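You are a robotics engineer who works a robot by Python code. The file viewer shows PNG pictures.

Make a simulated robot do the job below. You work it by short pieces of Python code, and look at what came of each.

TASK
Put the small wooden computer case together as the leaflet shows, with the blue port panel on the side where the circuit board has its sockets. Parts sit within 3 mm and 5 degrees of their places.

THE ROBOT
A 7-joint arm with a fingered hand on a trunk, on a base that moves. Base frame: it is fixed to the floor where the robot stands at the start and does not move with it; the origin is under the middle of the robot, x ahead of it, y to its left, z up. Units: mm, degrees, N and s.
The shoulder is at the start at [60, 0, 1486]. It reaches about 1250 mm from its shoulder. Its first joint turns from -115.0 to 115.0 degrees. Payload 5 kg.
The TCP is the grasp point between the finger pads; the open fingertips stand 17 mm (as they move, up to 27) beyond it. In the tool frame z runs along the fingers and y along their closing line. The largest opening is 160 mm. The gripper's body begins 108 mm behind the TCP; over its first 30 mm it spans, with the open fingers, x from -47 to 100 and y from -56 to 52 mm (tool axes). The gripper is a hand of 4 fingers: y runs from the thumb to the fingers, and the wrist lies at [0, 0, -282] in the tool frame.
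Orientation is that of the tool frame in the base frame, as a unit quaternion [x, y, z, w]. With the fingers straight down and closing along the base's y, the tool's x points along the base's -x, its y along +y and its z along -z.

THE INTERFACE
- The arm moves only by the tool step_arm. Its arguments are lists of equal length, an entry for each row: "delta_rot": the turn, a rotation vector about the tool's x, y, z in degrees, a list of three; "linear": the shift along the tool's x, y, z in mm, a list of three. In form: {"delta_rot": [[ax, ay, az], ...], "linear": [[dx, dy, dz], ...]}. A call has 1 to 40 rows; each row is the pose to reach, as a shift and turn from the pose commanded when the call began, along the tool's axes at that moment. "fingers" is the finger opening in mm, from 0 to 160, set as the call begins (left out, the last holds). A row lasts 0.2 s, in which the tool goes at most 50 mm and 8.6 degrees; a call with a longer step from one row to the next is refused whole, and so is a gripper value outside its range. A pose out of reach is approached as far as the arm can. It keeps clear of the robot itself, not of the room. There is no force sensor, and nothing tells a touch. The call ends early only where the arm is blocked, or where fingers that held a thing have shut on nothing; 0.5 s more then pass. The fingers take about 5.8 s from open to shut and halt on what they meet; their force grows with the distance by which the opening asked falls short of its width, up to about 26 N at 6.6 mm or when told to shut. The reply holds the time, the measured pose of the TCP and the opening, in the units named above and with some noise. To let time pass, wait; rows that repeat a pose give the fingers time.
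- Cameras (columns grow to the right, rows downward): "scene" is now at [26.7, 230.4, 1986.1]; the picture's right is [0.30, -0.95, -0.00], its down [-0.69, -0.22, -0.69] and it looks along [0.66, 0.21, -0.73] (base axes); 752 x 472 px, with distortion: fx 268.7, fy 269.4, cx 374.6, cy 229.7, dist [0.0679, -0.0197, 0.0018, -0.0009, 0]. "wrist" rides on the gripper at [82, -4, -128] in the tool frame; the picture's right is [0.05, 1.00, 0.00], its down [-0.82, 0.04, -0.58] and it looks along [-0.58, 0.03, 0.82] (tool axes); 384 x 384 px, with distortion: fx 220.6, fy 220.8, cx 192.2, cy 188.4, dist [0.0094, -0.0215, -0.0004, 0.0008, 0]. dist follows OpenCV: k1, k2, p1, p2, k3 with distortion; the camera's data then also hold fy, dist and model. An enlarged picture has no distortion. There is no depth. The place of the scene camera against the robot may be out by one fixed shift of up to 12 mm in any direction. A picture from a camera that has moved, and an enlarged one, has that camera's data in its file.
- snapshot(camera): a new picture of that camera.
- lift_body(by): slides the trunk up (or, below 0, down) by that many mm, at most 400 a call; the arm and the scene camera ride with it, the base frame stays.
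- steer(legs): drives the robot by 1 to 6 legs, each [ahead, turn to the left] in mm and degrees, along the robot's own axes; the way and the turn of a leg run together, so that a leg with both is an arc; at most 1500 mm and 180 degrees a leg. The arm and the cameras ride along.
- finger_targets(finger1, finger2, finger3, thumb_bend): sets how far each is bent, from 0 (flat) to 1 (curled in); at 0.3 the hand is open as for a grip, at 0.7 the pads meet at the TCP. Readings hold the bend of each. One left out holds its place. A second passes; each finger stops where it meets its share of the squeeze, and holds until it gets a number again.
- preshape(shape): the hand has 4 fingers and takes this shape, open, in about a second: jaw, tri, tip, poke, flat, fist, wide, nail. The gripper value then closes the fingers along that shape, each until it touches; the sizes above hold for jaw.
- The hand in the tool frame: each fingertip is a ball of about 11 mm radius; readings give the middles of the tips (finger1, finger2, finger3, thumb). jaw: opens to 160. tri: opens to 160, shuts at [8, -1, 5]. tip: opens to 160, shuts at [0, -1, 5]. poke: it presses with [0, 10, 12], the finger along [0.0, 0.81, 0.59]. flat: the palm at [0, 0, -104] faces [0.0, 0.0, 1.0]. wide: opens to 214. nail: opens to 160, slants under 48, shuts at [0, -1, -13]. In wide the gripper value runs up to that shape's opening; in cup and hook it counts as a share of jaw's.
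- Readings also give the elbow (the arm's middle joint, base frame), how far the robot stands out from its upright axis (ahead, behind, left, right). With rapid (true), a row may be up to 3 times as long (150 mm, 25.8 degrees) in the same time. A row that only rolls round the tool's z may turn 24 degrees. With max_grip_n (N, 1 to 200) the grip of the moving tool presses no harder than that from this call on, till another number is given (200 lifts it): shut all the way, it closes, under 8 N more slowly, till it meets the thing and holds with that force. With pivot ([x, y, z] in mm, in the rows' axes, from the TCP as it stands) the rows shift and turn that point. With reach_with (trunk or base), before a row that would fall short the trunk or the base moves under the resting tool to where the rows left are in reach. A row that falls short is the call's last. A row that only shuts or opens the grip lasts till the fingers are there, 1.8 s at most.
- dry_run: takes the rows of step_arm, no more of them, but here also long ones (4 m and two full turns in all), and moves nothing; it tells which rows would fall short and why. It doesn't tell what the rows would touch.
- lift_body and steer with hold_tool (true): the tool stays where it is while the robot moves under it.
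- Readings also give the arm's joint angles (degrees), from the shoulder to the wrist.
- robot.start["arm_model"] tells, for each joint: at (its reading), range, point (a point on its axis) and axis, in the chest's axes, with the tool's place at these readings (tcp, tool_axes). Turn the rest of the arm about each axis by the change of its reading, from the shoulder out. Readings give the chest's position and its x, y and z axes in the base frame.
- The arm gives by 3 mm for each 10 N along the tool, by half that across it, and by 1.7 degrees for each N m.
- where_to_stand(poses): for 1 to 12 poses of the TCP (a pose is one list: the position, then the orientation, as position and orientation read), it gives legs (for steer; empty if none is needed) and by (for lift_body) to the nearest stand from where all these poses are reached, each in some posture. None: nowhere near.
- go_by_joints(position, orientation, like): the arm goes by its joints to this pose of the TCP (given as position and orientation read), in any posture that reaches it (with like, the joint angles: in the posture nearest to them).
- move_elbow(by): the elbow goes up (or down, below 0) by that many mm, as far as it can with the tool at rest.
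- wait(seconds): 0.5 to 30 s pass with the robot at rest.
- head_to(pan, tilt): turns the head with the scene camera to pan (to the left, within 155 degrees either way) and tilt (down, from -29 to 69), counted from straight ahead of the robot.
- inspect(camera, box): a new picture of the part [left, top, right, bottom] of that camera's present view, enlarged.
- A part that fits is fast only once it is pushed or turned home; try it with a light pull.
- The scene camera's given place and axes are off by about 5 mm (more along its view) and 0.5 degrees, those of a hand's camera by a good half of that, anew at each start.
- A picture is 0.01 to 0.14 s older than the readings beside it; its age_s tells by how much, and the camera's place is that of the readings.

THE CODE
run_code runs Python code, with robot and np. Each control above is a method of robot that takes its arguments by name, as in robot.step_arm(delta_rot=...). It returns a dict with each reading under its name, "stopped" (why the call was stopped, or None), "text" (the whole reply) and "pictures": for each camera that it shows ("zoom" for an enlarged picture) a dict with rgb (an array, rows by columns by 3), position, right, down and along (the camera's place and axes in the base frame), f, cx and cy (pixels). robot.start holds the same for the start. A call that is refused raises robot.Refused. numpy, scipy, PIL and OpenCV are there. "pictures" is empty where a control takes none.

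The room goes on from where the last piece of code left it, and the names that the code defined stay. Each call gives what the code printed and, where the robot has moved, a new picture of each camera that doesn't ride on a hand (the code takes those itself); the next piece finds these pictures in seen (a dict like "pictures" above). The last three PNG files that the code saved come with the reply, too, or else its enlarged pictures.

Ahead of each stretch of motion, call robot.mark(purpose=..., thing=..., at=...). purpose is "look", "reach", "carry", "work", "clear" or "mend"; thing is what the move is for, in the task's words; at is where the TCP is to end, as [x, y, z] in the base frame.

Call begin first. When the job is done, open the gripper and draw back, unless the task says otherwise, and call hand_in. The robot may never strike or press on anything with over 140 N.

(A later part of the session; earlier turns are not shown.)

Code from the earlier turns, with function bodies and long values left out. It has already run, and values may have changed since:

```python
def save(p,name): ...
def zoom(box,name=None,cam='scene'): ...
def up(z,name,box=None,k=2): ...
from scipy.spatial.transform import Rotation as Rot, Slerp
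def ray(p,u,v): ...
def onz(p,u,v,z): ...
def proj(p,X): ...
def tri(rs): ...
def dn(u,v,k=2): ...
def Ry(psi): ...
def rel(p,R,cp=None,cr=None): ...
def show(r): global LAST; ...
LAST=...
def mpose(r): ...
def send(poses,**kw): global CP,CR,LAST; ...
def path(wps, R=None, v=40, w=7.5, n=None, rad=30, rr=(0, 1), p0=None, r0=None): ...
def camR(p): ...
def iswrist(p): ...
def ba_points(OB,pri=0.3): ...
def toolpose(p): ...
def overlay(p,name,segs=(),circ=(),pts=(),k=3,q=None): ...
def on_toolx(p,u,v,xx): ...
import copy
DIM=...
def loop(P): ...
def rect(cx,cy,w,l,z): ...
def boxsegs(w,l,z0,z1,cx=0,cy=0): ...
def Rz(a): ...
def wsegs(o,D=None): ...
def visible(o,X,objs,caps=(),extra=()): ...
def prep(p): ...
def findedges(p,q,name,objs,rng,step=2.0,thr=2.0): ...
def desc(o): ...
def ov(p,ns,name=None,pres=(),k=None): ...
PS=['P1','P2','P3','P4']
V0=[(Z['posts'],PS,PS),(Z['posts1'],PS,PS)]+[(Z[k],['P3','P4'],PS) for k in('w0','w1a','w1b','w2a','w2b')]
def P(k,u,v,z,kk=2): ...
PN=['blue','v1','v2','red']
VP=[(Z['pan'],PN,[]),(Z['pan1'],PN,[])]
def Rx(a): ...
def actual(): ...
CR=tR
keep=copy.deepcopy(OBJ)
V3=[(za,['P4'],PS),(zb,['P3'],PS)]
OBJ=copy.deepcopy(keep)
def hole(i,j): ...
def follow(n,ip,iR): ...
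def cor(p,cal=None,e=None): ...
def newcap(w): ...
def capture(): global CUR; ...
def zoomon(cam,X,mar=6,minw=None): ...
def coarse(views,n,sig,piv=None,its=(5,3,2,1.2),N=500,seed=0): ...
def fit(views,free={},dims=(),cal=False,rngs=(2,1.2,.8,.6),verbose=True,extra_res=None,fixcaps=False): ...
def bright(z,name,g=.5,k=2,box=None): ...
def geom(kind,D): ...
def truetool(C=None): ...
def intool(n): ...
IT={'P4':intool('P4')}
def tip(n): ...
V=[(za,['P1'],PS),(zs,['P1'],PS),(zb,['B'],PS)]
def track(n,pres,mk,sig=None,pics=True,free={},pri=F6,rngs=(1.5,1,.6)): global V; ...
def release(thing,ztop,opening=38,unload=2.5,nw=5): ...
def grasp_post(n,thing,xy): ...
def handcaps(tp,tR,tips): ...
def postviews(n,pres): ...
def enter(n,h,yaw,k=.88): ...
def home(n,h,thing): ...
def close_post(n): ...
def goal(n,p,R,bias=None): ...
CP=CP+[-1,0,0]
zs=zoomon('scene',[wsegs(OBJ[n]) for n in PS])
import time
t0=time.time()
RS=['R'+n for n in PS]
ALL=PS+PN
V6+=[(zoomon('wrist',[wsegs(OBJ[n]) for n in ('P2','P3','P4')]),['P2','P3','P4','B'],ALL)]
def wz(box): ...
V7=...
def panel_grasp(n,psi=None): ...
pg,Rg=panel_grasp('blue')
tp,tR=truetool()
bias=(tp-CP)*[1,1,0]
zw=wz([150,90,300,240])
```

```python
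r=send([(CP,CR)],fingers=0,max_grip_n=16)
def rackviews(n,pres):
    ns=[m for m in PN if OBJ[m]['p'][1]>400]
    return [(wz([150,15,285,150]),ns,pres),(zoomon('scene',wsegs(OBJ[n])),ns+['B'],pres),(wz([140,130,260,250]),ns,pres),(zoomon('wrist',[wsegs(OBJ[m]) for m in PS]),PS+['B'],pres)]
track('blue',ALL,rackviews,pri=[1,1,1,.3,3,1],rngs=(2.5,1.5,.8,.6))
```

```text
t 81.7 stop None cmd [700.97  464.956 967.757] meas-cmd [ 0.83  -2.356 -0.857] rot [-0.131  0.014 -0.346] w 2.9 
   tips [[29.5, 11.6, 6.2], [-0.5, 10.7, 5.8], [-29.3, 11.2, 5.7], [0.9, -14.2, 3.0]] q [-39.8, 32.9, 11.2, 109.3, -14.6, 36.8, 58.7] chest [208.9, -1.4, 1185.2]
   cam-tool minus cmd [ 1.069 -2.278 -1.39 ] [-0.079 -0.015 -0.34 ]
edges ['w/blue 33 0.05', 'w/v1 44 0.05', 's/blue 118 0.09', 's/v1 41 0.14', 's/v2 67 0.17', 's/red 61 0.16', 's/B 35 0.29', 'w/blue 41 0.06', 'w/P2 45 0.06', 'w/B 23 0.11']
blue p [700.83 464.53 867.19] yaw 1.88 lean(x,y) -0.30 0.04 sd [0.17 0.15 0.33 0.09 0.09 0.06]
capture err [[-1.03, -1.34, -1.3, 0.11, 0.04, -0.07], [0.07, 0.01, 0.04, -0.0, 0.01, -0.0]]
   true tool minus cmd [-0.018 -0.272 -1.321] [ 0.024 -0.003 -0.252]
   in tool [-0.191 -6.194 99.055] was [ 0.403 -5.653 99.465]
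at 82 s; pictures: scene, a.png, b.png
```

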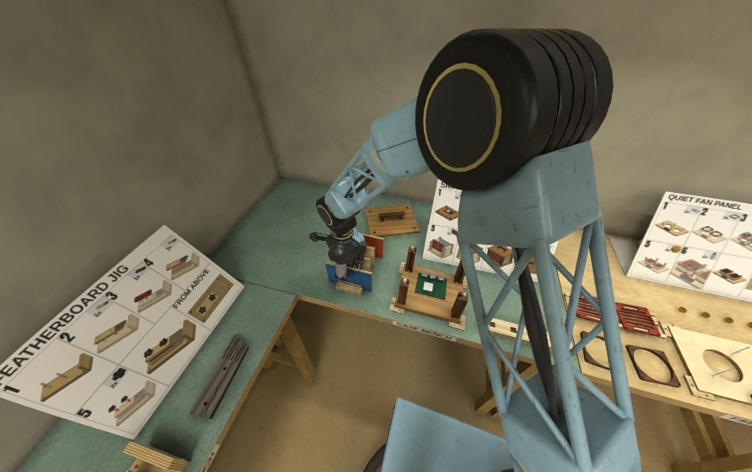

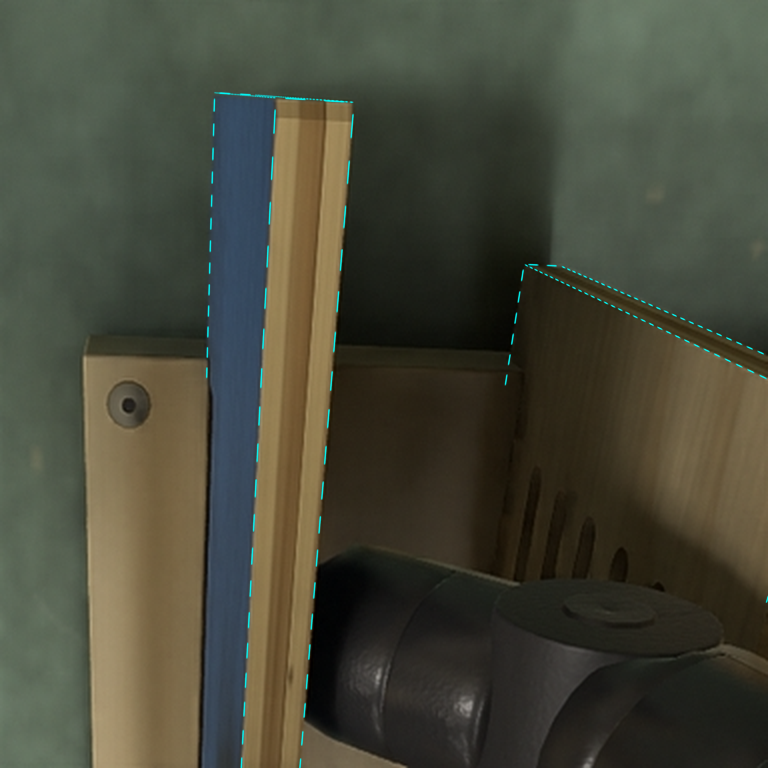

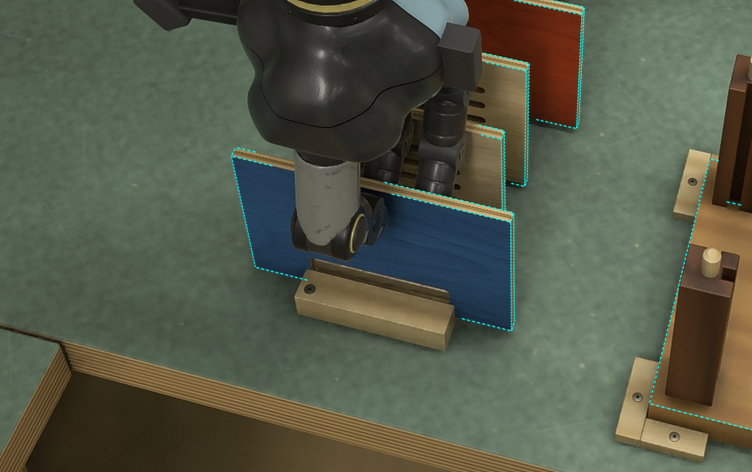

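```python
def slot(a,b):
    A,B=[OBJ[n]['p']+OBJ[n]['R'].apply([0,0,DIM['h']]) for n in(a,b)];d=B-A
    return (A+B)/2,Rz(np.degrees(np.arctan2(d[1],d[0]))-90),np.linalg.norm(d)
def panviews(n,pres):
    a,b=SL[n];o=OBJ[n];l=DIM['pl' if o['kind']=='long' else 'vl']/2
    ns=[n,'B']+PS
    ends=[o['p']+o['R'].apply([0,s*l,0]) for s in(-1,1)]
    near=min(ends,key=lambda e:np.linalg.norm(e-CUR['wrist']['position']));far=max(ends,key=lambda e:np.linalg.norm(e-CUR['wrist']['position']))
    zz=[zoomon('wrist',[near],minw=5),zoomon('scene',[wsegs(OBJ[m]).reshape(-1,3)[k] for m in(n,a,b) for k in range(24)]),wz([130,10,270,150]),wz([135,135,255,255]),wz([0,0,384,384])]
    zz+=[zoomon('scene',[e],minw=10) for e in ends]+[zoomon('scene',[wsegs(OBJ[m]) for m in PS])]
    return [(z,ns,pres) for z in zz]
def report(n):
    c,R,L=slot(*SL[n]);o=OBJ[n];l=DIM['pl' if o['kind']=='long' else 'vl']/2
    print('slot',c,'span %.2f'%L,'| bottom corners (across, along, up):',[np.round(R.inv().apply(o['p']+o['R'].apply([0,s*l,0])-c)-[0,s*l,0],2) for s in(-1,1)],'rot',(R.inv()*o['R']).as_rotvec(degrees=True))
SL={'blue':('P4','P1')}
c0,Rs,L=slot(*SL['blue'])
gp,gR=goal('blue',c0+[0,0,20],Rs,bias=np.array([0,0,0]));c=CP.copy()
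robot.mark(purpose='carry',thing='blue port panel',at=list(map(float,gp-[0,0,129.5])))
ps=[(c+[0,0,z],CR) for z in(4,12,24)]
ps+=path([c+[0,0,158],gp+[0,0,25],gp],gR,rad=40,rr=(.2,.88),p0=ps[-1][0]);print(len(ps))
r=send(ps)
track('blue',ALL,panviews,sig=[1,1,1,.5,1.5,.5],pics=2);report('blue');ov(V[4][0],V[4][1],'c.png',ALL);
```

```text
16
t 85.5 stop None cmd [ 825.45   198.189 1112.504] meas-cmd [ 0.65  -2.589 -0.304] rot [-0.123  0.128  0.13 ] w 3.1 
   tips [[29.5, 11.6, 6.2], [-0.5, 10.7, 5.8], [-29.3, 11.2, 5.7], [0.2, -13.4, 2.9]] q [-13.8, 17.5, 7.7, 111.6, -4.5, 48.1, 22.0] chest [208.9, -1.7, 1185.2]
   cam-tool minus cmd [-0.313 -3.402  0.097] [-0.057 -0.112  0.062]
edges ['w/blue 29 0.07', 'w/B 9 0.34', 'w/P1 56 0.14', 's/blue 141 0.08', 's/B 38 0.09', 's/P1 141 0.18', 's/P2 26 0.11', 's/P4 124 0.10', 'w/blue 50 0.07', 'w/B 5 0.14', 'w/P1 36 0.15', 'w/P4 18 0.29', 'w/blue 46 0.06', 'w/B 8 0.11', 'w/P4 25 0.24', 'w/blue 100 0.22', 'w/B 57 0.27', 'w/P1 56 0.43', 'w/P2 93 0.15', 'w/P3 129 0.38', 'w/P4 25 0.19', 's/blue 44 0.10', 's/B 11 0.06', 's/P4 114 0.16', 's/blue 85 0.07', 's/B 12 0.09', 's/P1 120 0.15', 's/blue 60 0.12', 's/B 83 0.09', 's/P1 141 0.18', 's/P2 142 0.16', 's/P3 140 0.08', 's/P4 136 0.09']
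blue p [ 821.58  196.62 1013.13] yaw 1.84 lean(x,y) 1.87 0.18 sd [0.11 0.06 0.16 0.05 0.05 0.05]
capture err [[0.32, -2.23, -0.59, 0.03, 0.01, -0.01], [0.09, -0.06, 0.4, 0.0, -0.01, -0.0]]
   true tool minus cmd [-0.106 -1.14  -0.744] [-0.023 -0.112  0.079]
   in tool [-0.391 -9.484 98.246] was [-0.191 -6.194 99.055]
slot [824.814 198.104 993.257] span 170.09 | bottom corners (across, along, up): [array([-3.25, -1.38, 20.03]), array([-3.31, -1.38, 19.71])] rot [-0.118  1.874  0.021]
at 85 s; pictures: scene, a.png, b.png, c.png
```

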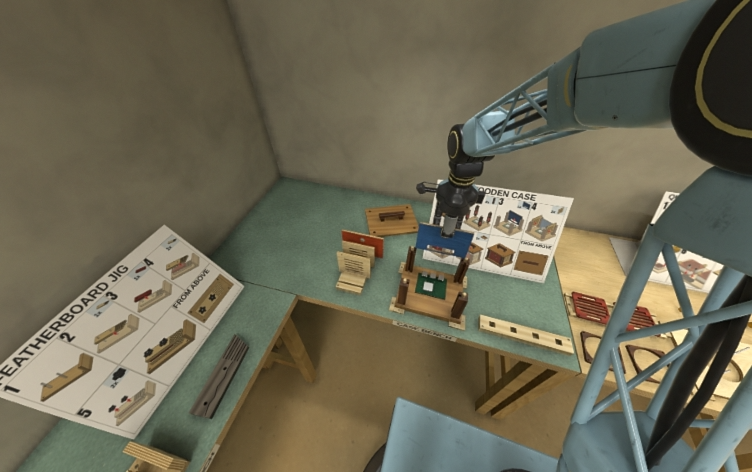

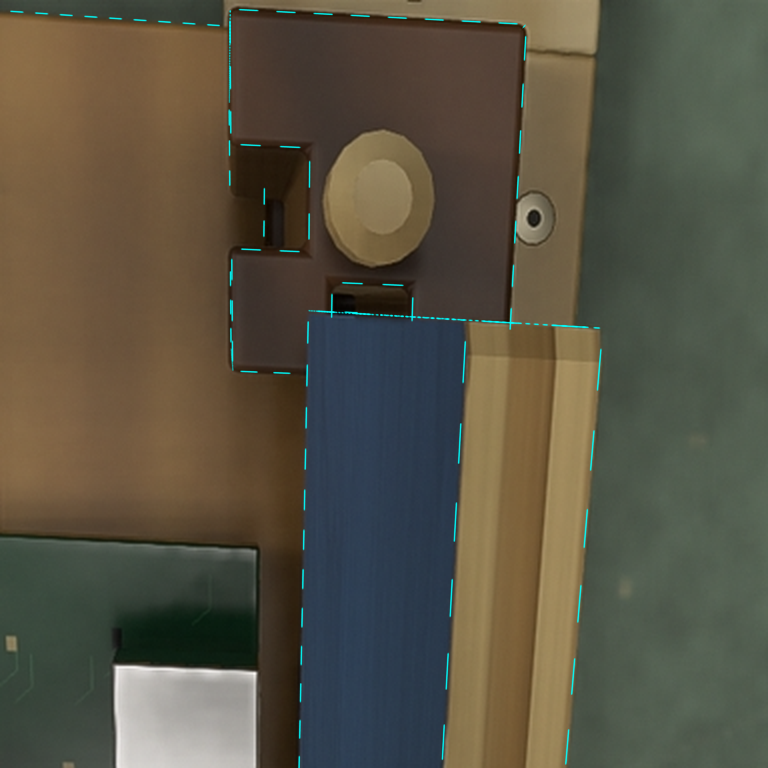

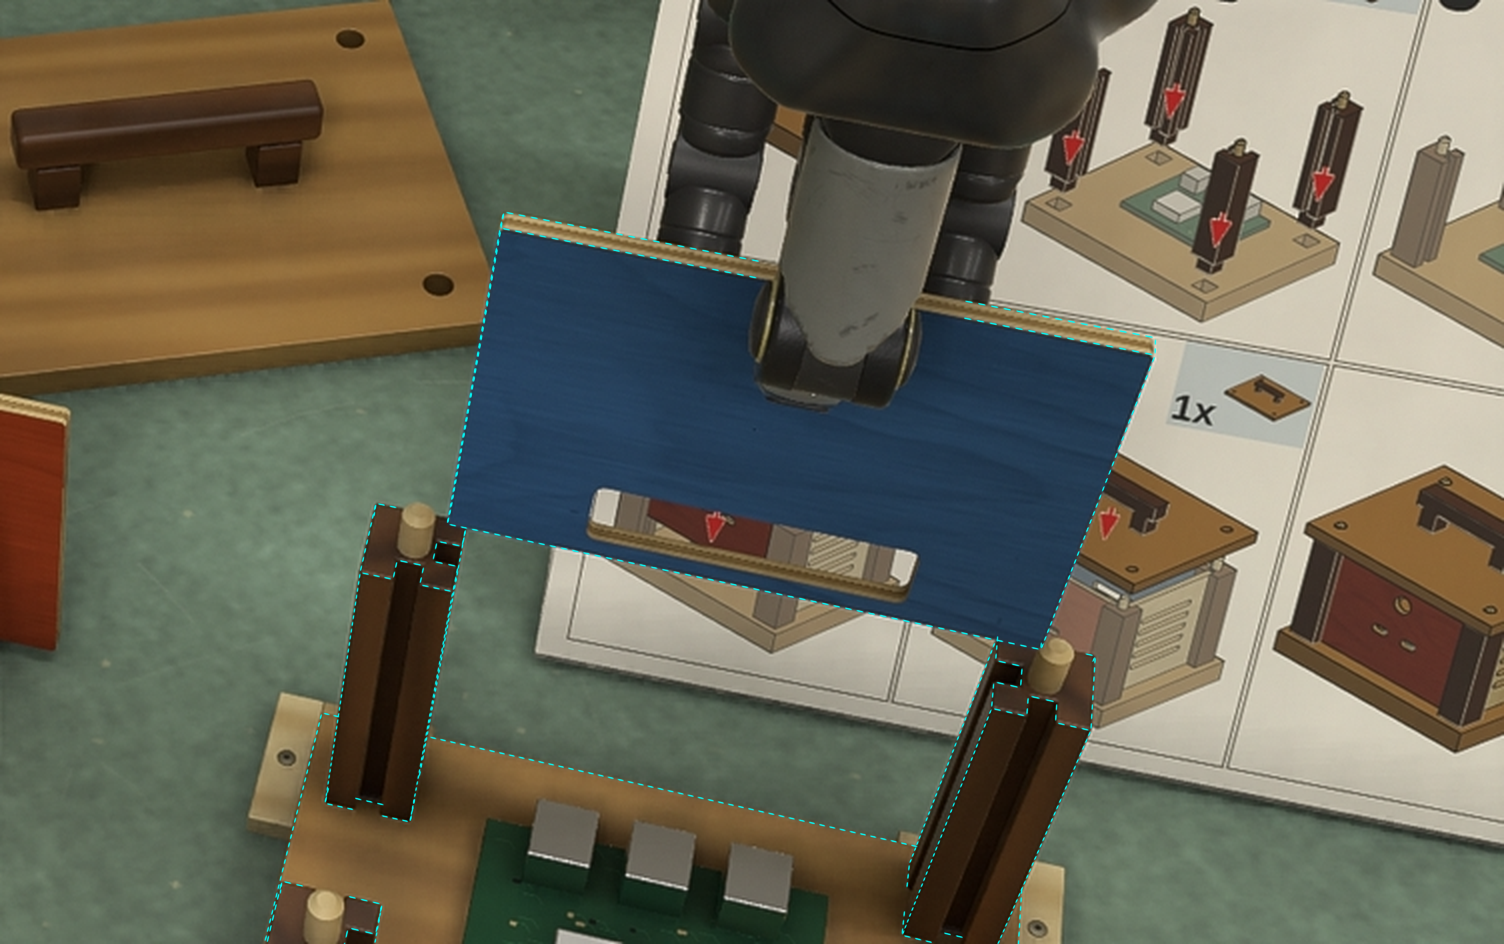

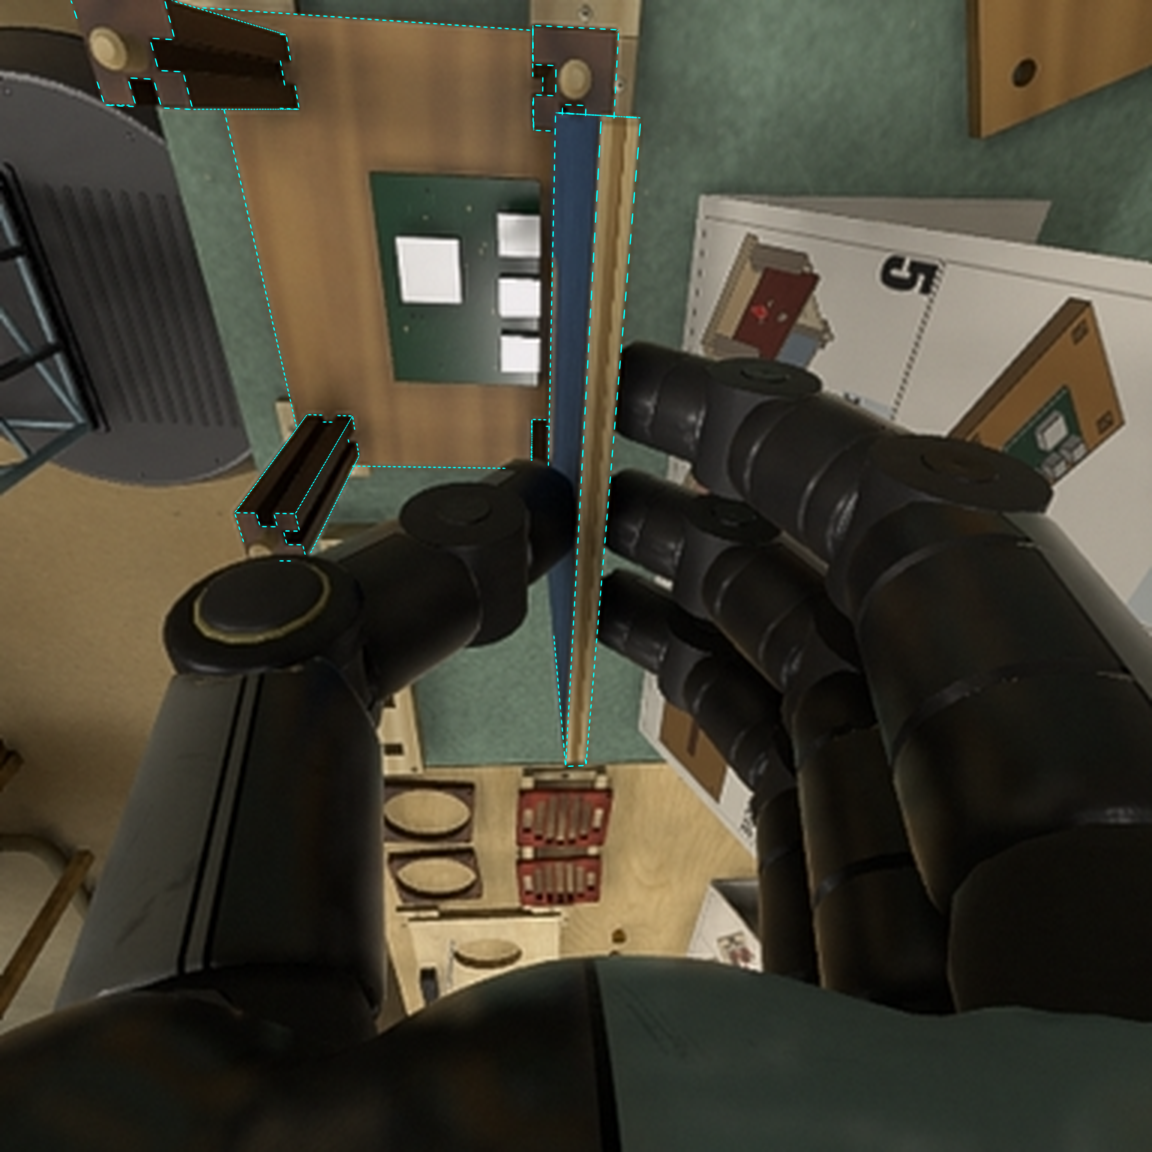

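```python
def lower_to(n,z):
    c0,Rs,L=slot(*SL[n]);gp,gR=goal(n,c0+[0,0,z],Rs);dz=CP[2]-gp[2]
    send([(gp+[0,0,dz*f],gR) for f in(.8,.45,.15,0)])
    track(n,ALL,panviews,rngs=(2,1.2,.8,.5));report(n)
lower_to('blue',2.5)
```

```text
t 86.6 stop None cmd [ 825.444  199.363 1095.21 ] meas-cmd [-0.444 -1.863 -1.31 ] rot [0.048 0.38  0.079] w 3.4 
   tips [[30.1, 9.6, 5.8], [-0.5, 10.7, 5.8], [-29.3, 11.2, 5.7], [0.2, -13.4, 2.9]] q [-14.2, 18.0, 7.6, 113.4, -5.1, 44.4, 22.7] chest [209.0, -1.5, 1185.2]
   cam-tool minus cmd [ 0.199 -2.756  0.445] [0.049 0.376 0.039]
edges ['w/blue 24 0.07', 'w/B 5 0.08', 'w/P1 54 0.07', 's/blue 132 0.09', 's/B 41 0.07', 's/P1 131 0.20', 's/P2 35 0.19', 's/P4 127 0.10', 'w/blue 45 0.10', 'w/B 9 0.02', 'w/P1 37 0.08', 'w/P4 11 0.13', 'w/blue 47 0.07', 'w/B 6 0.04', 'w/P4 15 0.19', 'w/blue 95 0.23', 'w/B 61 0.33', 'w/P1 54 0.39', 'w/P2 94 0.16', 'w/P3 113 0.27', 'w/P4 15 0.17', 's/blue 46 0.15', 's/B 17 0.08', 's/P4 121 0.20', 's/blue 79 0.05', 's/B 24 0.13', 's/P1 131 0.17', 's/blue 59 0.17', 's/B 83 0.10', 's/P1 131 0.20', 's/P2 142 0.17', 's/P3 140 0.10', 's/P4 128 0.13']
blue p [824.54 199.92 996.32] yaw 2.16 lean(x,y) 0.22 -0.66 sd [0.11 0.08 0.15 0.06 0.05 0.05]
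capture err [[-0.17, -1.98, -0.74, 0.14, 0.07, -0.04], [0.21, -0.01, 0.32, 0.01, 0.0, 0.0]]
   true tool minus cmd [ 0.073 -0.39  -0.298] [0.188 0.355 0.122]
   in tool [ 0.301 -9.076 98.178] was [-0.391 -9.484 98.246]
slot [824.814 198.104 993.257] span 170.09 | bottom corners (across, along, up): [array([0.24, 1.83, 2.16]), array([-0.66,  1.82,  3.97])] rot [0.663 0.194 0.33 ]
at 87 s; pictures: scene, a.png, b.png
```

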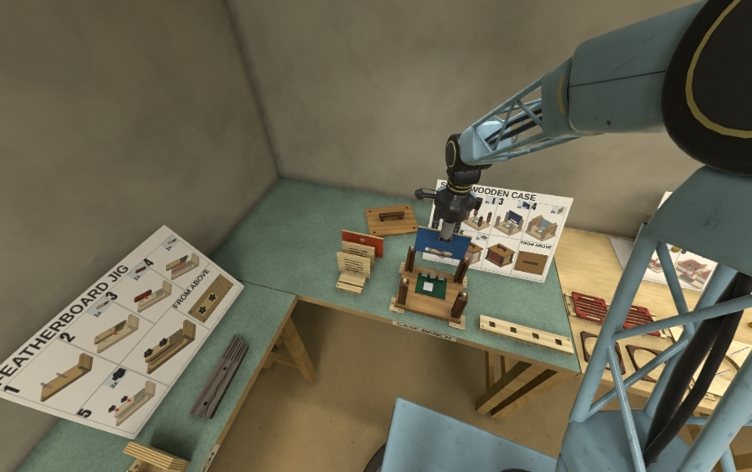

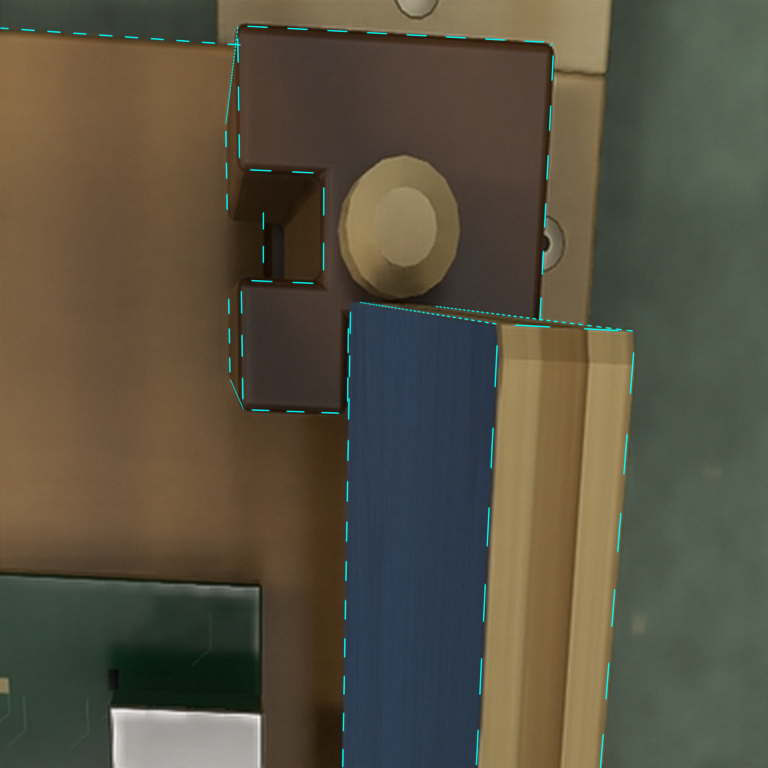

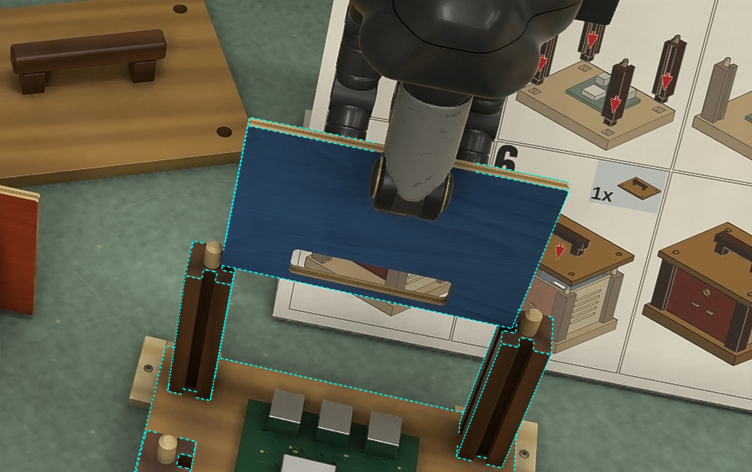

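```python
def enter_panel(n,k=.85,depth=4):
    c0,Rs,L=slot(*SL[n]);z0=OBJ[n]['p'][2]-c0[2];gp,gR=goal(n,c0+[0,0,z0],Rs)
    gp=CP+(gp-CP)*k;gR=Rot.from_rotvec((gR*CR.inv()).as_rotvec()*k)*CR
    send([(gp-[0,0,z],gR) for z in(max(.3,z0-2.5),z0-.7,z0+1.5,z0+depth)])
    track(n,ALL,panviews,rngs=(2,1.2,.8,.5));report(n)
enter_panel('blue')
```

```text
t 87.7 stop None cmd [ 825.358  198.778 1088.146] meas-cmd [ 0.342 -1.478  0.554] rot [-0.091  0.144 -0.24 ] w 3.4 
   tips [[30.1, 9.6, 5.8], [-0.5, 10.7, 5.8], [-29.3, 11.2, 5.7], [0.2, -13.4, 2.9]] q [-15.0, 18.4, 7.1, 113.9, -6.2, 43.4, 24.3] chest [209.0, -1.4, 1185.2]
   cam-tool minus cmd [-0.683 -1.342  0.04 ] [-0.028  0.134 -0.246]
edges ['w/blue 29 0.05', 'w/B 5 0.08', 'w/P1 45 0.06', 's/blue 134 0.06', 's/B 41 0.10', 's/P1 130 0.16', 's/P2 41 0.19', 's/P4 126 0.10', 'w/blue 49 0.10', 'w/B 9 0.09', 'w/P1 37 0.09', 'w/P4 10 0.24', 'w/blue 48 0.08', 'w/B 5 0.05', 'w/P4 14 0.21', 'w/blue 100 0.22', 'w/B 51 0.41', 'w/P1 57 0.34', 'w/P2 86 0.13', 'w/P3 102 0.26', 'w/P4 14 0.12', 's/blue 45 0.13', 's/B 18 0.11', 's/P4 125 0.16', 's/blue 85 0.07', 's/B 27 0.03', 's/P1 130 0.14', 's/blue 68 0.16', 's/B 83 0.10', 's/P1 130 0.20', 's/P2 142 0.17', 's/P3 140 0.10', 's/P4 126 0.13']
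blue p [825.08 198.86 989.36] yaw 1.74 lean(x,y) -0.06 -0.09 sd [0.1  0.07 0.15 0.05 0.05 0.05]
capture err [[0.57, -0.99, -0.45, 0.15, 0.16, -0.07], [0.26, -0.02, 0.39, 0.0, 0.0, -0.0]]
   true tool minus cmd [ 0.242  0.126 -0.312] [ 0.115  0.05  -0.084]
   in tool [ 0.395 -9.452 98.016] was [ 0.301 -9.076 98.178]
slot [824.814 198.104 993.257] span 170.09 | bottom corners (across, along, up): [array([ 0.17,  0.74, -4.01]), array([ 0.4 ,  0.74, -3.78])] rot [ 0.083 -0.061 -0.085]
at 88 s; pictures: scene, a.png, b.png
```

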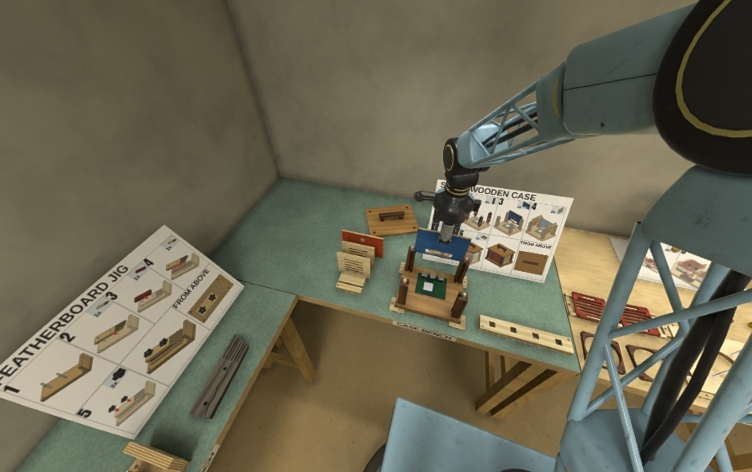

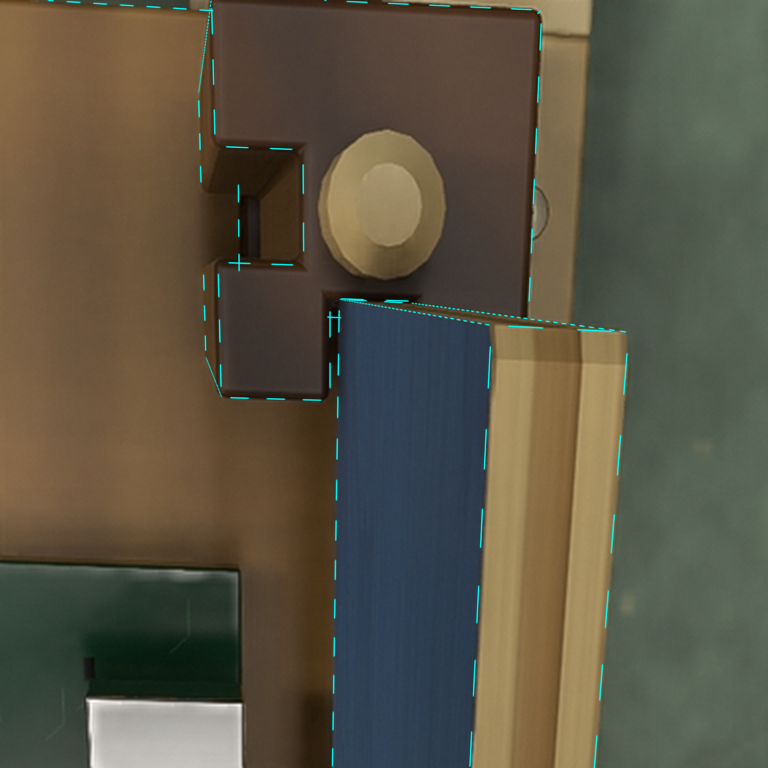

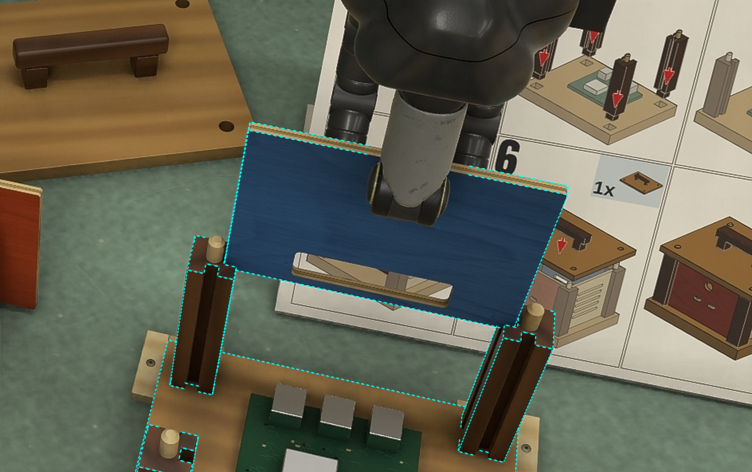

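```python
def slide(n,thing,k=.7,over=2.5):
    c0,Rs,L=slot(*SL[n]);d=(c0-OBJ[n]['p']-OBJ[n]['R'].apply([0,0,95]))*[k,k,0];g=OBJ[n]['p'][2]-883.7;c=CP.copy()
    gR=Rot.from_rotvec((Rs*OBJ[n]['R'].inv()).as_rotvec()*k)*CR
    robot.mark(purpose='work',thing=thing,at=list(map(float,c+d-[0,0,g])))
    zs=list(np.r_[4,11,np.linspace(21,g-8,7),g-2,g+over-1,g+over]);sl=Slerp([0,1],Rot.concatenate([CR,gR]))
    send([(c+d*min(1,z/30)-[0,0,z],sl(min(1,z/30))) for z in zs])
    track(n,ALL,panviews,rngs=(2.5,1.5,.8,.5));report(n);print('bottom above base',OBJ[n]['p'][2]-883.7)
slide('blue','blue port panel')
```

```text
t 90.4 stop None cmd [825.242 198.35  979.981] meas-cmd [ 0.758 -0.05   2.319] rot [ 0.127  0.109 -0.212] w 3.2 
   tips [[30.1, 9.6, 5.8], [-0.5, 10.7, 5.8], [-29.3, 11.2, 5.7], [0.2, -13.4, 2.9]] q [-16.6, 26.9, 5.3, 117.4, -8.6, 31.3, 26.8] chest [208.7, -1.6, 1185.4]
   cam-tool minus cmd [ 0.325 -2.281  2.204] [ 0.122 -0.007 -0.187]
edges ['w/blue 25 0.07', 'w/B 3 0.13', 'w/P1 36 0.14', 's/blue 52 0.10', 's/B 37 0.21', 's/P1 120 0.50', 's/P2 118 0.17', 's/P3 68 0.08', 's/P4 117 0.16', 'w/blue 46 0.07', 'w/B 3 0.08', 'w/P1 39 0.21', 'w/blue 47 0.06', 'w/P4 26 0.06', 'w/blue 96 0.22', 'w/B 27 0.29', 'w/P1 49 0.26', 'w/P2 20 0.11', 'w/P3 26 0.31', 'w/P4 86 0.36', 's/blue 25 0.08', 's/B 10 0.24', 's/P3 72 0.13', 's/P4 116 0.20', 's/blue 30 0.05', 's/B 23 0.26', 's/P1 114 0.32', 's/P2 83 0.20', 's/blue 52 0.14', 's/B 67 0.11', 's/P1 120 0.51', 's/P2 142 0.16', 's/P3 140 0.09', 's/P4 117 0.12']
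blue p [824.95 198.08 883.1 ] yaw 1.67 lean(x,y) 0.23 0.15 sd [0.11 0.18 0.14 0.1  0.06 0.06]
capture err [[0.25, -1.43, -1.42, 0.23, 0.04, -0.07], [0.27, -0.0, 0.71, -0.0, 0.01, 0.0]]
   true tool minus cmd [0.49  0.247 2.216] [ 0.345  0.016 -0.09 ]
   in tool [-0.362 -9.779 98.617] was [ 0.395 -9.452 98.016]
slot [824.814 198.104 993.257] span 170.09 | bottom corners (across, along, up): [array([  -0.08,   -0.03, -109.96]), array([   0.34,   -0.03, -110.36])] rot [-0.146  0.238 -0.155]
bottom above base -0.5995576221207557
at 90 s; pictures: scene, a.png, b.png
```

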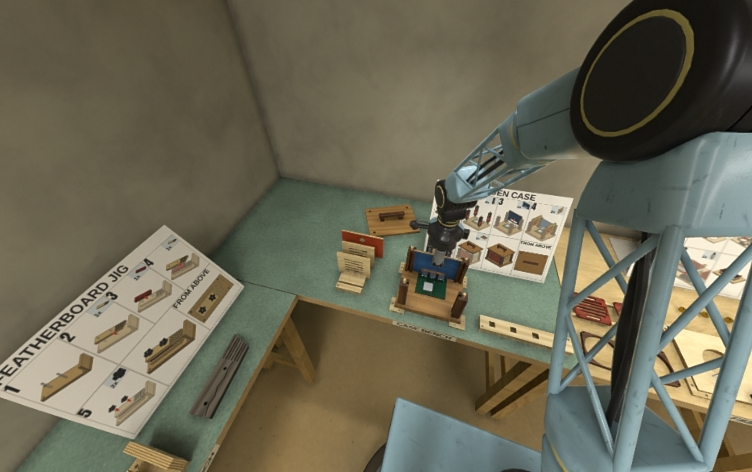

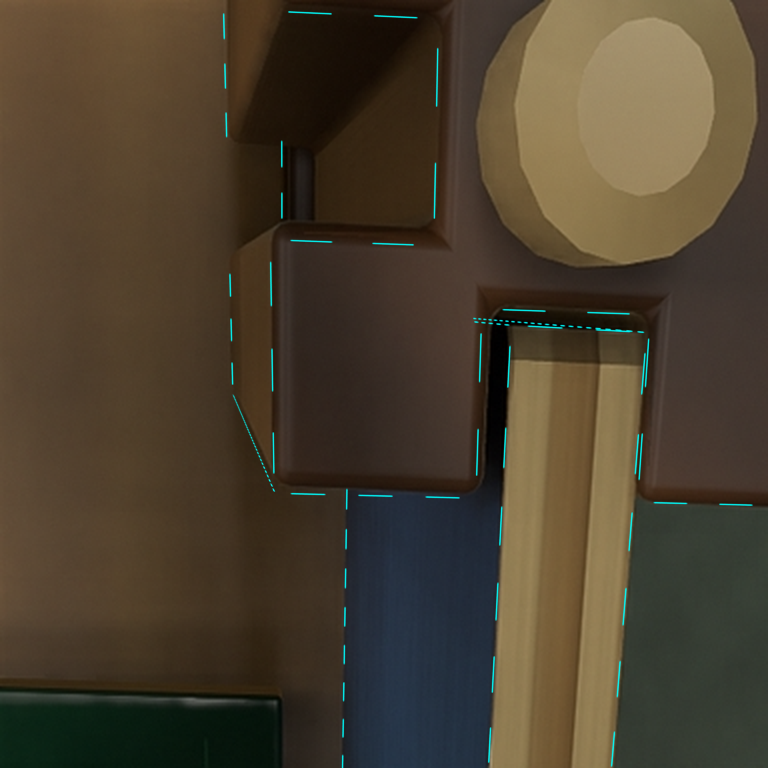

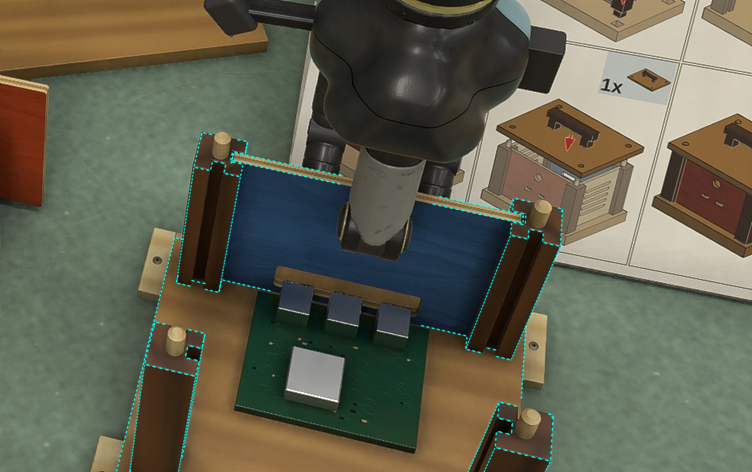

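```python
def panel_grasp(n):
    o=OBJ[n];xx=o['R'].apply([1,0,0]);yaw=np.degrees(np.arctan2(xx[1],xx[0]))
    Rg=Ry(yaw-90)*Rx(-4.8);return o['p']+o['R'].apply([0,0,96.5])-Rg.apply([0,-.2,5.5]),Rg
def reach_panel(n,thing):
    pg,Rg=panel_grasp(n);pg=pg+[.2,.3,0]
    robot.mark(purpose='reach',thing=thing,at=list(map(float,pg)))
    send(path([[pg[0],pg[1],1044],pg+[0,0,25]],Rg,rad=22,rr=(0,.78))[:-1]+[(pg+[0,0,z],Rg) for z in (22,10,3,0)])
    capture()
    global V
    V=rackviews(n,ALL);VS=[(zoomon('scene',[wsegs(OBJ[m]) for m in PS]),PS+['B'],ALL)]+[(zoomon('scene',wsegs(OBJ[m]),minw=8),[m,'B'],ALL) for m in PS]
    fit(VS,{m:[1,1,.1,.05,.05,3] for m in PS},rngs=(2,1,.6))
    fit(V,{},rngs=(3,1.5,.8));IT[n]=intool(n);print('panel at pinch level',IT[n][0]+IT[n][1].apply([0,0,95.5]))
    ov(V[0][0],V[0][1],'a.png',ALL,k=1);ov(VS[0][0],VS[0][1],'b.png',ALL,k=1)
release('blue port panel',1042,opening=17,unload=2,nw=4)
reach_panel('v1','first vent panel')
```

```text
t 92.4 stop None cmd [ 825.242  198.35  1042.   ] meas-cmd [ 0.358 -0.55   0.4  ] rot [ 0.127  0.109 -0.212] w 18.1 
   tips [[30.1, 19.3, 5.6], [0.1, 19.4, 5.8], [-30.0, 18.8, 5.8], [0.3, -21.3, 4.4]] q [-15.7, 21.8, 6.3, 115.8, -7.1, 38.0, 25.2] chest [209.0, -1.5, 1185.2]
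t 95.4 stop None cmd [750.711 466.405 969.122] meas-cmd [ 0.689 -1.005 -0.622] rot [-0.232 -0.067 -0.215] w 18.1 
   tips [[30.1, 19.3, 5.6], [0.1, 19.4, 5.8], [-30.0, 18.8, 5.8], [0.3, -21.3, 4.4]] q [-40.0, 35.1, 7.7, 104.5, -12.9, 37.9, 54.1] chest [208.9, -1.4, 1185.2]
   cam-tool minus cmd [-0.186 -1.376 -1.029] [-0.06  -0.224 -0.188]
edges ['s/P1 119 0.18', 's/P2 142 0.17', 's/P3 121 0.09', 's/P4 75 0.20', 's/B 64 0.10', 's/P1 119 0.12', 's/B 21 0.16', 's/P2 142 0.12', 's/B 49 0.18', 's/P3 119 0.06', 's/B 28 0.09', 's/P4 67 0.09', 's/B 8 0.47']
P1 p [822.34 283.72 883.75] yaw -177.99 lean(x,y) -0.03 0.01 sd [0.16 0.12 0.1  0.04 0.05 0.34]
P2 p [692.22 279.21 883.83] yaw -88.21 lean(x,y) -0.02 -0.02 sd [0.13 0.1  0.1  0.04 0.04 0.21]
P3 p [698.   108.94 883.75] yaw 1.27 lean(x,y) 0.00 0.03 sd [0.13 0.1  0.1  0.04 0.04 0.2 ]
P4 p [827.72 112.93 883.85] yaw 91.00 lean(x,y) 0.00 0.02 sd [0.18 0.14 0.1  0.05 0.05 0.41]
capture err [[0.08, -0.06, 0.05, 0.0, 0.0, -0.0]]
edges ['w/v1 72 0.03', 'w/v2 44 0.23', 's/v1 111 0.10', 's/v2 62 0.15', 's/red 70 0.16', 's/B 28 0.25', 'w/v1 62 0.07', 'w/P1 45 0.23', 'w/P2 44 0.12', 'w/B 16 0.16']
capture err [[-0.41, -0.82, -0.94, 0.23, 0.08, -0.06], [0.07, 0.07, 0.04, -0.0, 0.01, -0.0]]
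   true tool minus cmd [-0.541  0.32  -1.084] [ 0.16  -0.23  -0.073]
panel at pinch level [-0.646  0.109  5.442]
at 95 s; pictures: scene, a.png, b.png
```

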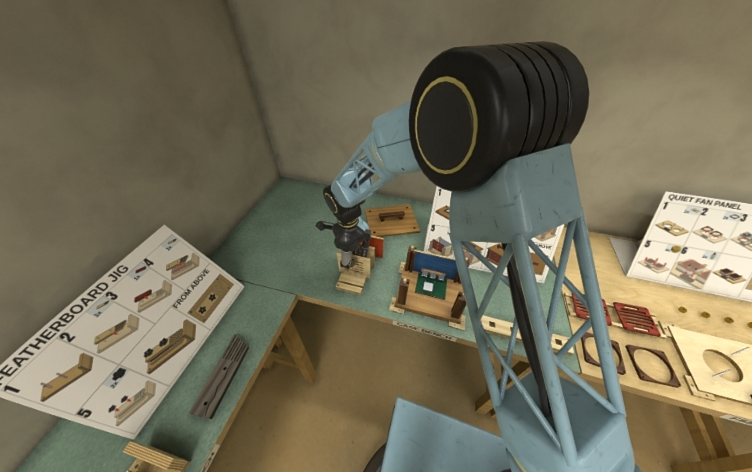

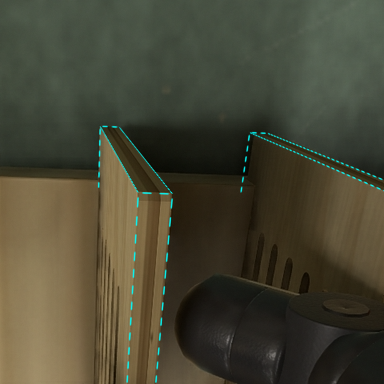

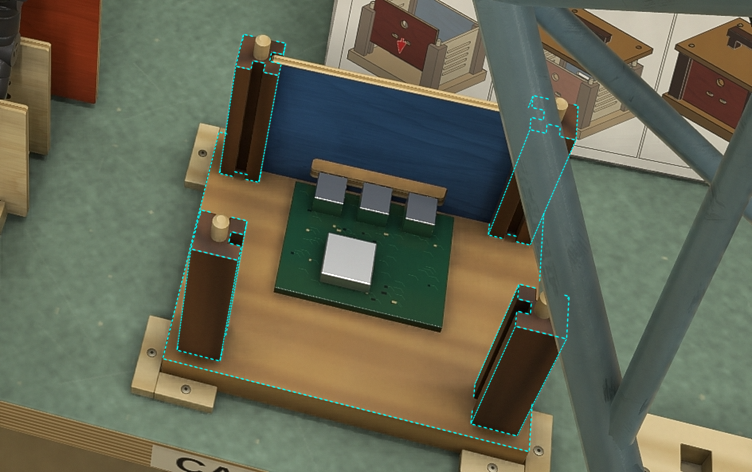

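```python
def carry_panel(n,thing,rr):
    send([(CP,CR)],fingers=0,max_grip_n=16)
    track(n,ALL,rackviews,pri=[1,1,1,.3,3,1],rngs=(2.5,1.5,.8,.6),pics=False)
    if not(1.5<LAST['gripper_width']<8 and OBJ[n]['R'].apply([0,0,1])[2]>np.cos(np.radians(2))): print('check grip');return
    c0,Rs,L=slot(*SL[n])
    gp,gR=goal(n,c0+[0,0,19],Rs,bias=np.array([0,-.6,0]));c=CP.copy()
    robot.mark(purpose='carry',thing=thing,at=list(map(float,gp-[0,0,128.5])))
    ps=[(c+[0,0,z],CR) for z in(4,12,24)]
    ps+=path([c+[0,0,165],gp+[0,0,25],gp],gR,rad=40,rr=rr,p0=ps[-1][0]);print(len(ps))
    send(ps)
    track(n,ALL,panviews,sig=[1,1,1,1,1,.5]);report(n);ov(V[4][0],V[4][1],'c.png',ALL,k=2)
SL['v1']=('P2','P1');SL['v2']=('P3','P4');SL['red']=('P3','P2')
carry_panel('v1','first vent panel',(.33,.9))
```

```text
t 96.9 stop None cmd [750.711 466.405 969.122] meas-cmd [ 0.789 -1.205 -0.722] rot [-0.232 -0.067 -0.215] w 0.1 
   tips [[30.0, 9.4, 6.2], [0.1, 9.6, 7.2], [-30.2, 9.5, 5.8], [-0.1, -14.8, 4.1]] q [-40.0, 35.1, 7.7, 104.5, -12.9, 37.8, 54.1] chest [208.9, -1.3, 1185.2]
   cam-tool minus cmd [-0.074 -1.555 -1.141] [-0.049 -0.235 -0.196]
edges ['w/v1 69 0.02', 'w/v2 44 0.13', 's/v1 109 0.09', 's/v2 60 0.24', 's/red 70 0.19', 's/B 28 0.24', 'w/v1 51 0.04', 'w/P1 31 0.24', 'w/P2 36 0.17', 'w/B 12 0.07']
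v1 p [750.87 465.92 867.14] yaw 2.12 lean(x,y) -0.89 0.11 sd [0.21 0.14 0.33 0.1  0.11 0.08]
capture err [[-0.11, -1.32, -0.43, 0.11, 0.01, -0.13], [0.07, 0.04, 0.03, -0.0, 0.01, -0.0]]
   true tool minus cmd [-0.244 -0.003 -1.717] [ 0.041 -0.159 -0.074]
   in tool [-0.553 -8.279 99.923] was [ -0.976  -7.841 100.61 ]
check grip
at 97 s; pictures: scene, a.png
```

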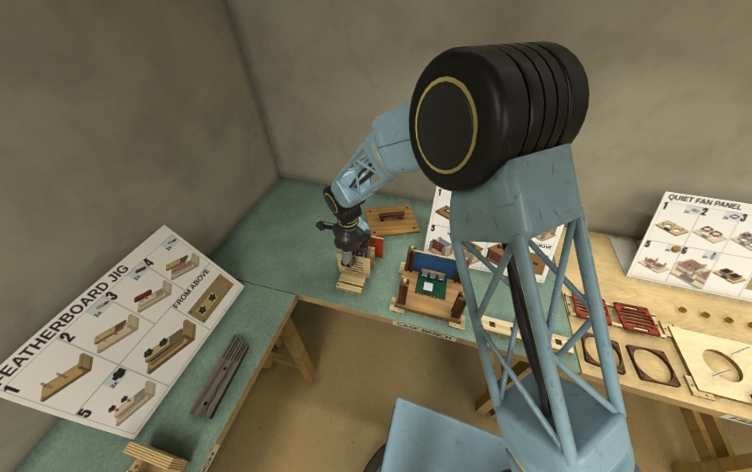

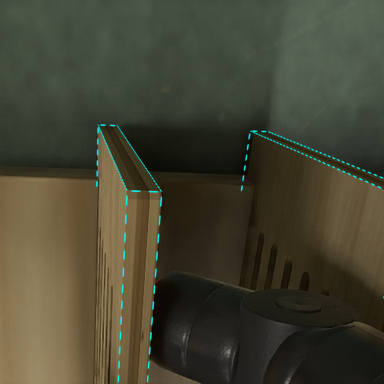

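```python
bright(wz([140,100,270,230]),'a.png',g=.6);bright(zoomon('scene',[CP],minw=10),'b.png',g=.6,k=1);print(LAST['text'])
```

```text
clock: 96.9
position: [751.5, 465.2, 968.4]
orientation: [0.696, 0.717, 0.029, 0.031]
gripper_width: 0.1
shape: jaw
bend: [0.7, 0.7, 0.7, 0.69]
fingertips: [[30.0, 9.4, 6.2], [0.1, 9.6, 7.2], [-30.2, 9.5, 5.8], [-0.1, -14.8, 4.1]]
joint angles: [-40.0, 35.1, 7.7, 104.5, -12.9, 37.8, 54.1]
elbow: [512.6, 209.0, 1568.4]
joints allow a turn about the tool's z of: [180.0, -260.0]
trunk travel left (down, up): [-540.0, 450.0]
robot x, y, heading: [208.3, -2.5, -0.5]
stands out: [600.0, 310.0, 576.0, 350.0]
chest position: [208.9, -1.3, 1185.2]
chest axes: [[1.0, -0.007, -0.0001], [0.007, 1.0, -0.0003], [0.0001, 0.0003, 1.0]]
head pan, tilt: [17.5, 46.5]
at 97 s; pictures: a.png, b.png
```

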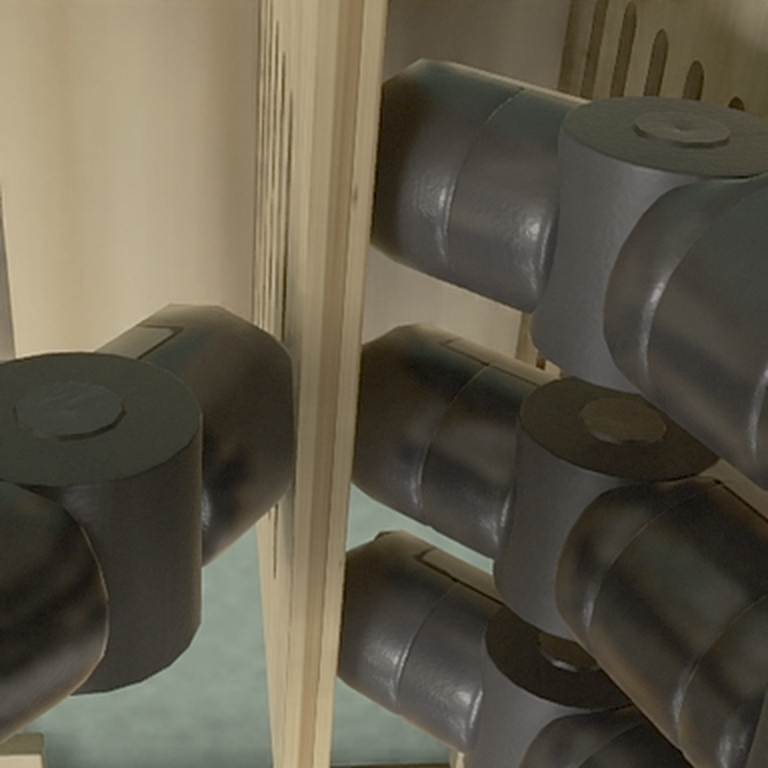

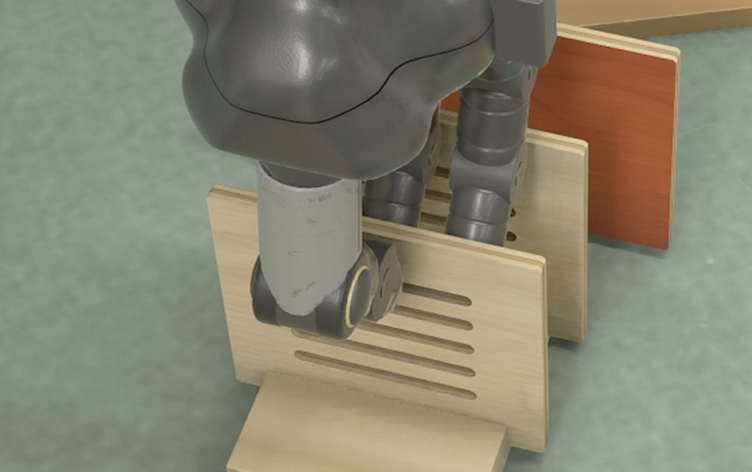

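```python
n='v1';c0,Rs,L=slot(*SL[n]);c=CP.copy()
robot.mark(purpose='carry',thing='first vent panel',at=list(map(float,c0-[0,0,10])))
send([(c+[0,0,z],CR) for z in(3,8,12)])
track(n,ALL,rackviews,pri=[2,2,3,1,3,1],rngs=(2.5,1.5,.8,.6))
```

```text
t 97.9 stop None cmd [750.711 466.405 981.122] meas-cmd [-0.611 -0.105 -1.022] rot [-0.232 -0.067 -0.215] w 0.3 
   tips [[30.1, 8.9, 5.8], [0.1, 9.6, 7.2], [-30.2, 9.5, 5.8], [-0.1, -14.8, 4.1]] q [-39.8, 34.1, 7.9, 104.3, -12.6, 39.1, 53.8] chest [208.8, -1.5, 1185.2]
   cam-tool minus cmd [-0.863 -2.273 -0.128] [-0.061 -0.226 -0.174]
edges ['w/v1 72 0.05', 'w/v2 54 0.12', 's/v1 110 0.06', 's/v2 61 0.30', 's/red 70 0.20', 's/B 27 0.22', 'w/v1 48 0.03', 'w/P1 31 0.28', 'w/P2 34 0.14', 'w/B 9 0.04']
v1 p [749.97 466.89 880.7 ] yaw 2.62 lean(x,y) -0.53 -0.29 sd [0.21 0.15 0.35 0.1  0.1  0.07]
capture err [[0.42, -2.11, -1.09, 0.12, 0.06, -0.15], [0.08, 0.02, 0.01, -0.0, 0.01, -0.0]]
   true tool minus cmd [-0.467  0.381 -0.588] [ 0.043 -0.182 -0.008]
   in tool [ 0.045 -8.943 99.43 ] was [-0.553 -8.279 99.923]
at 98 s; pictures: scene, a.png, b.png
```

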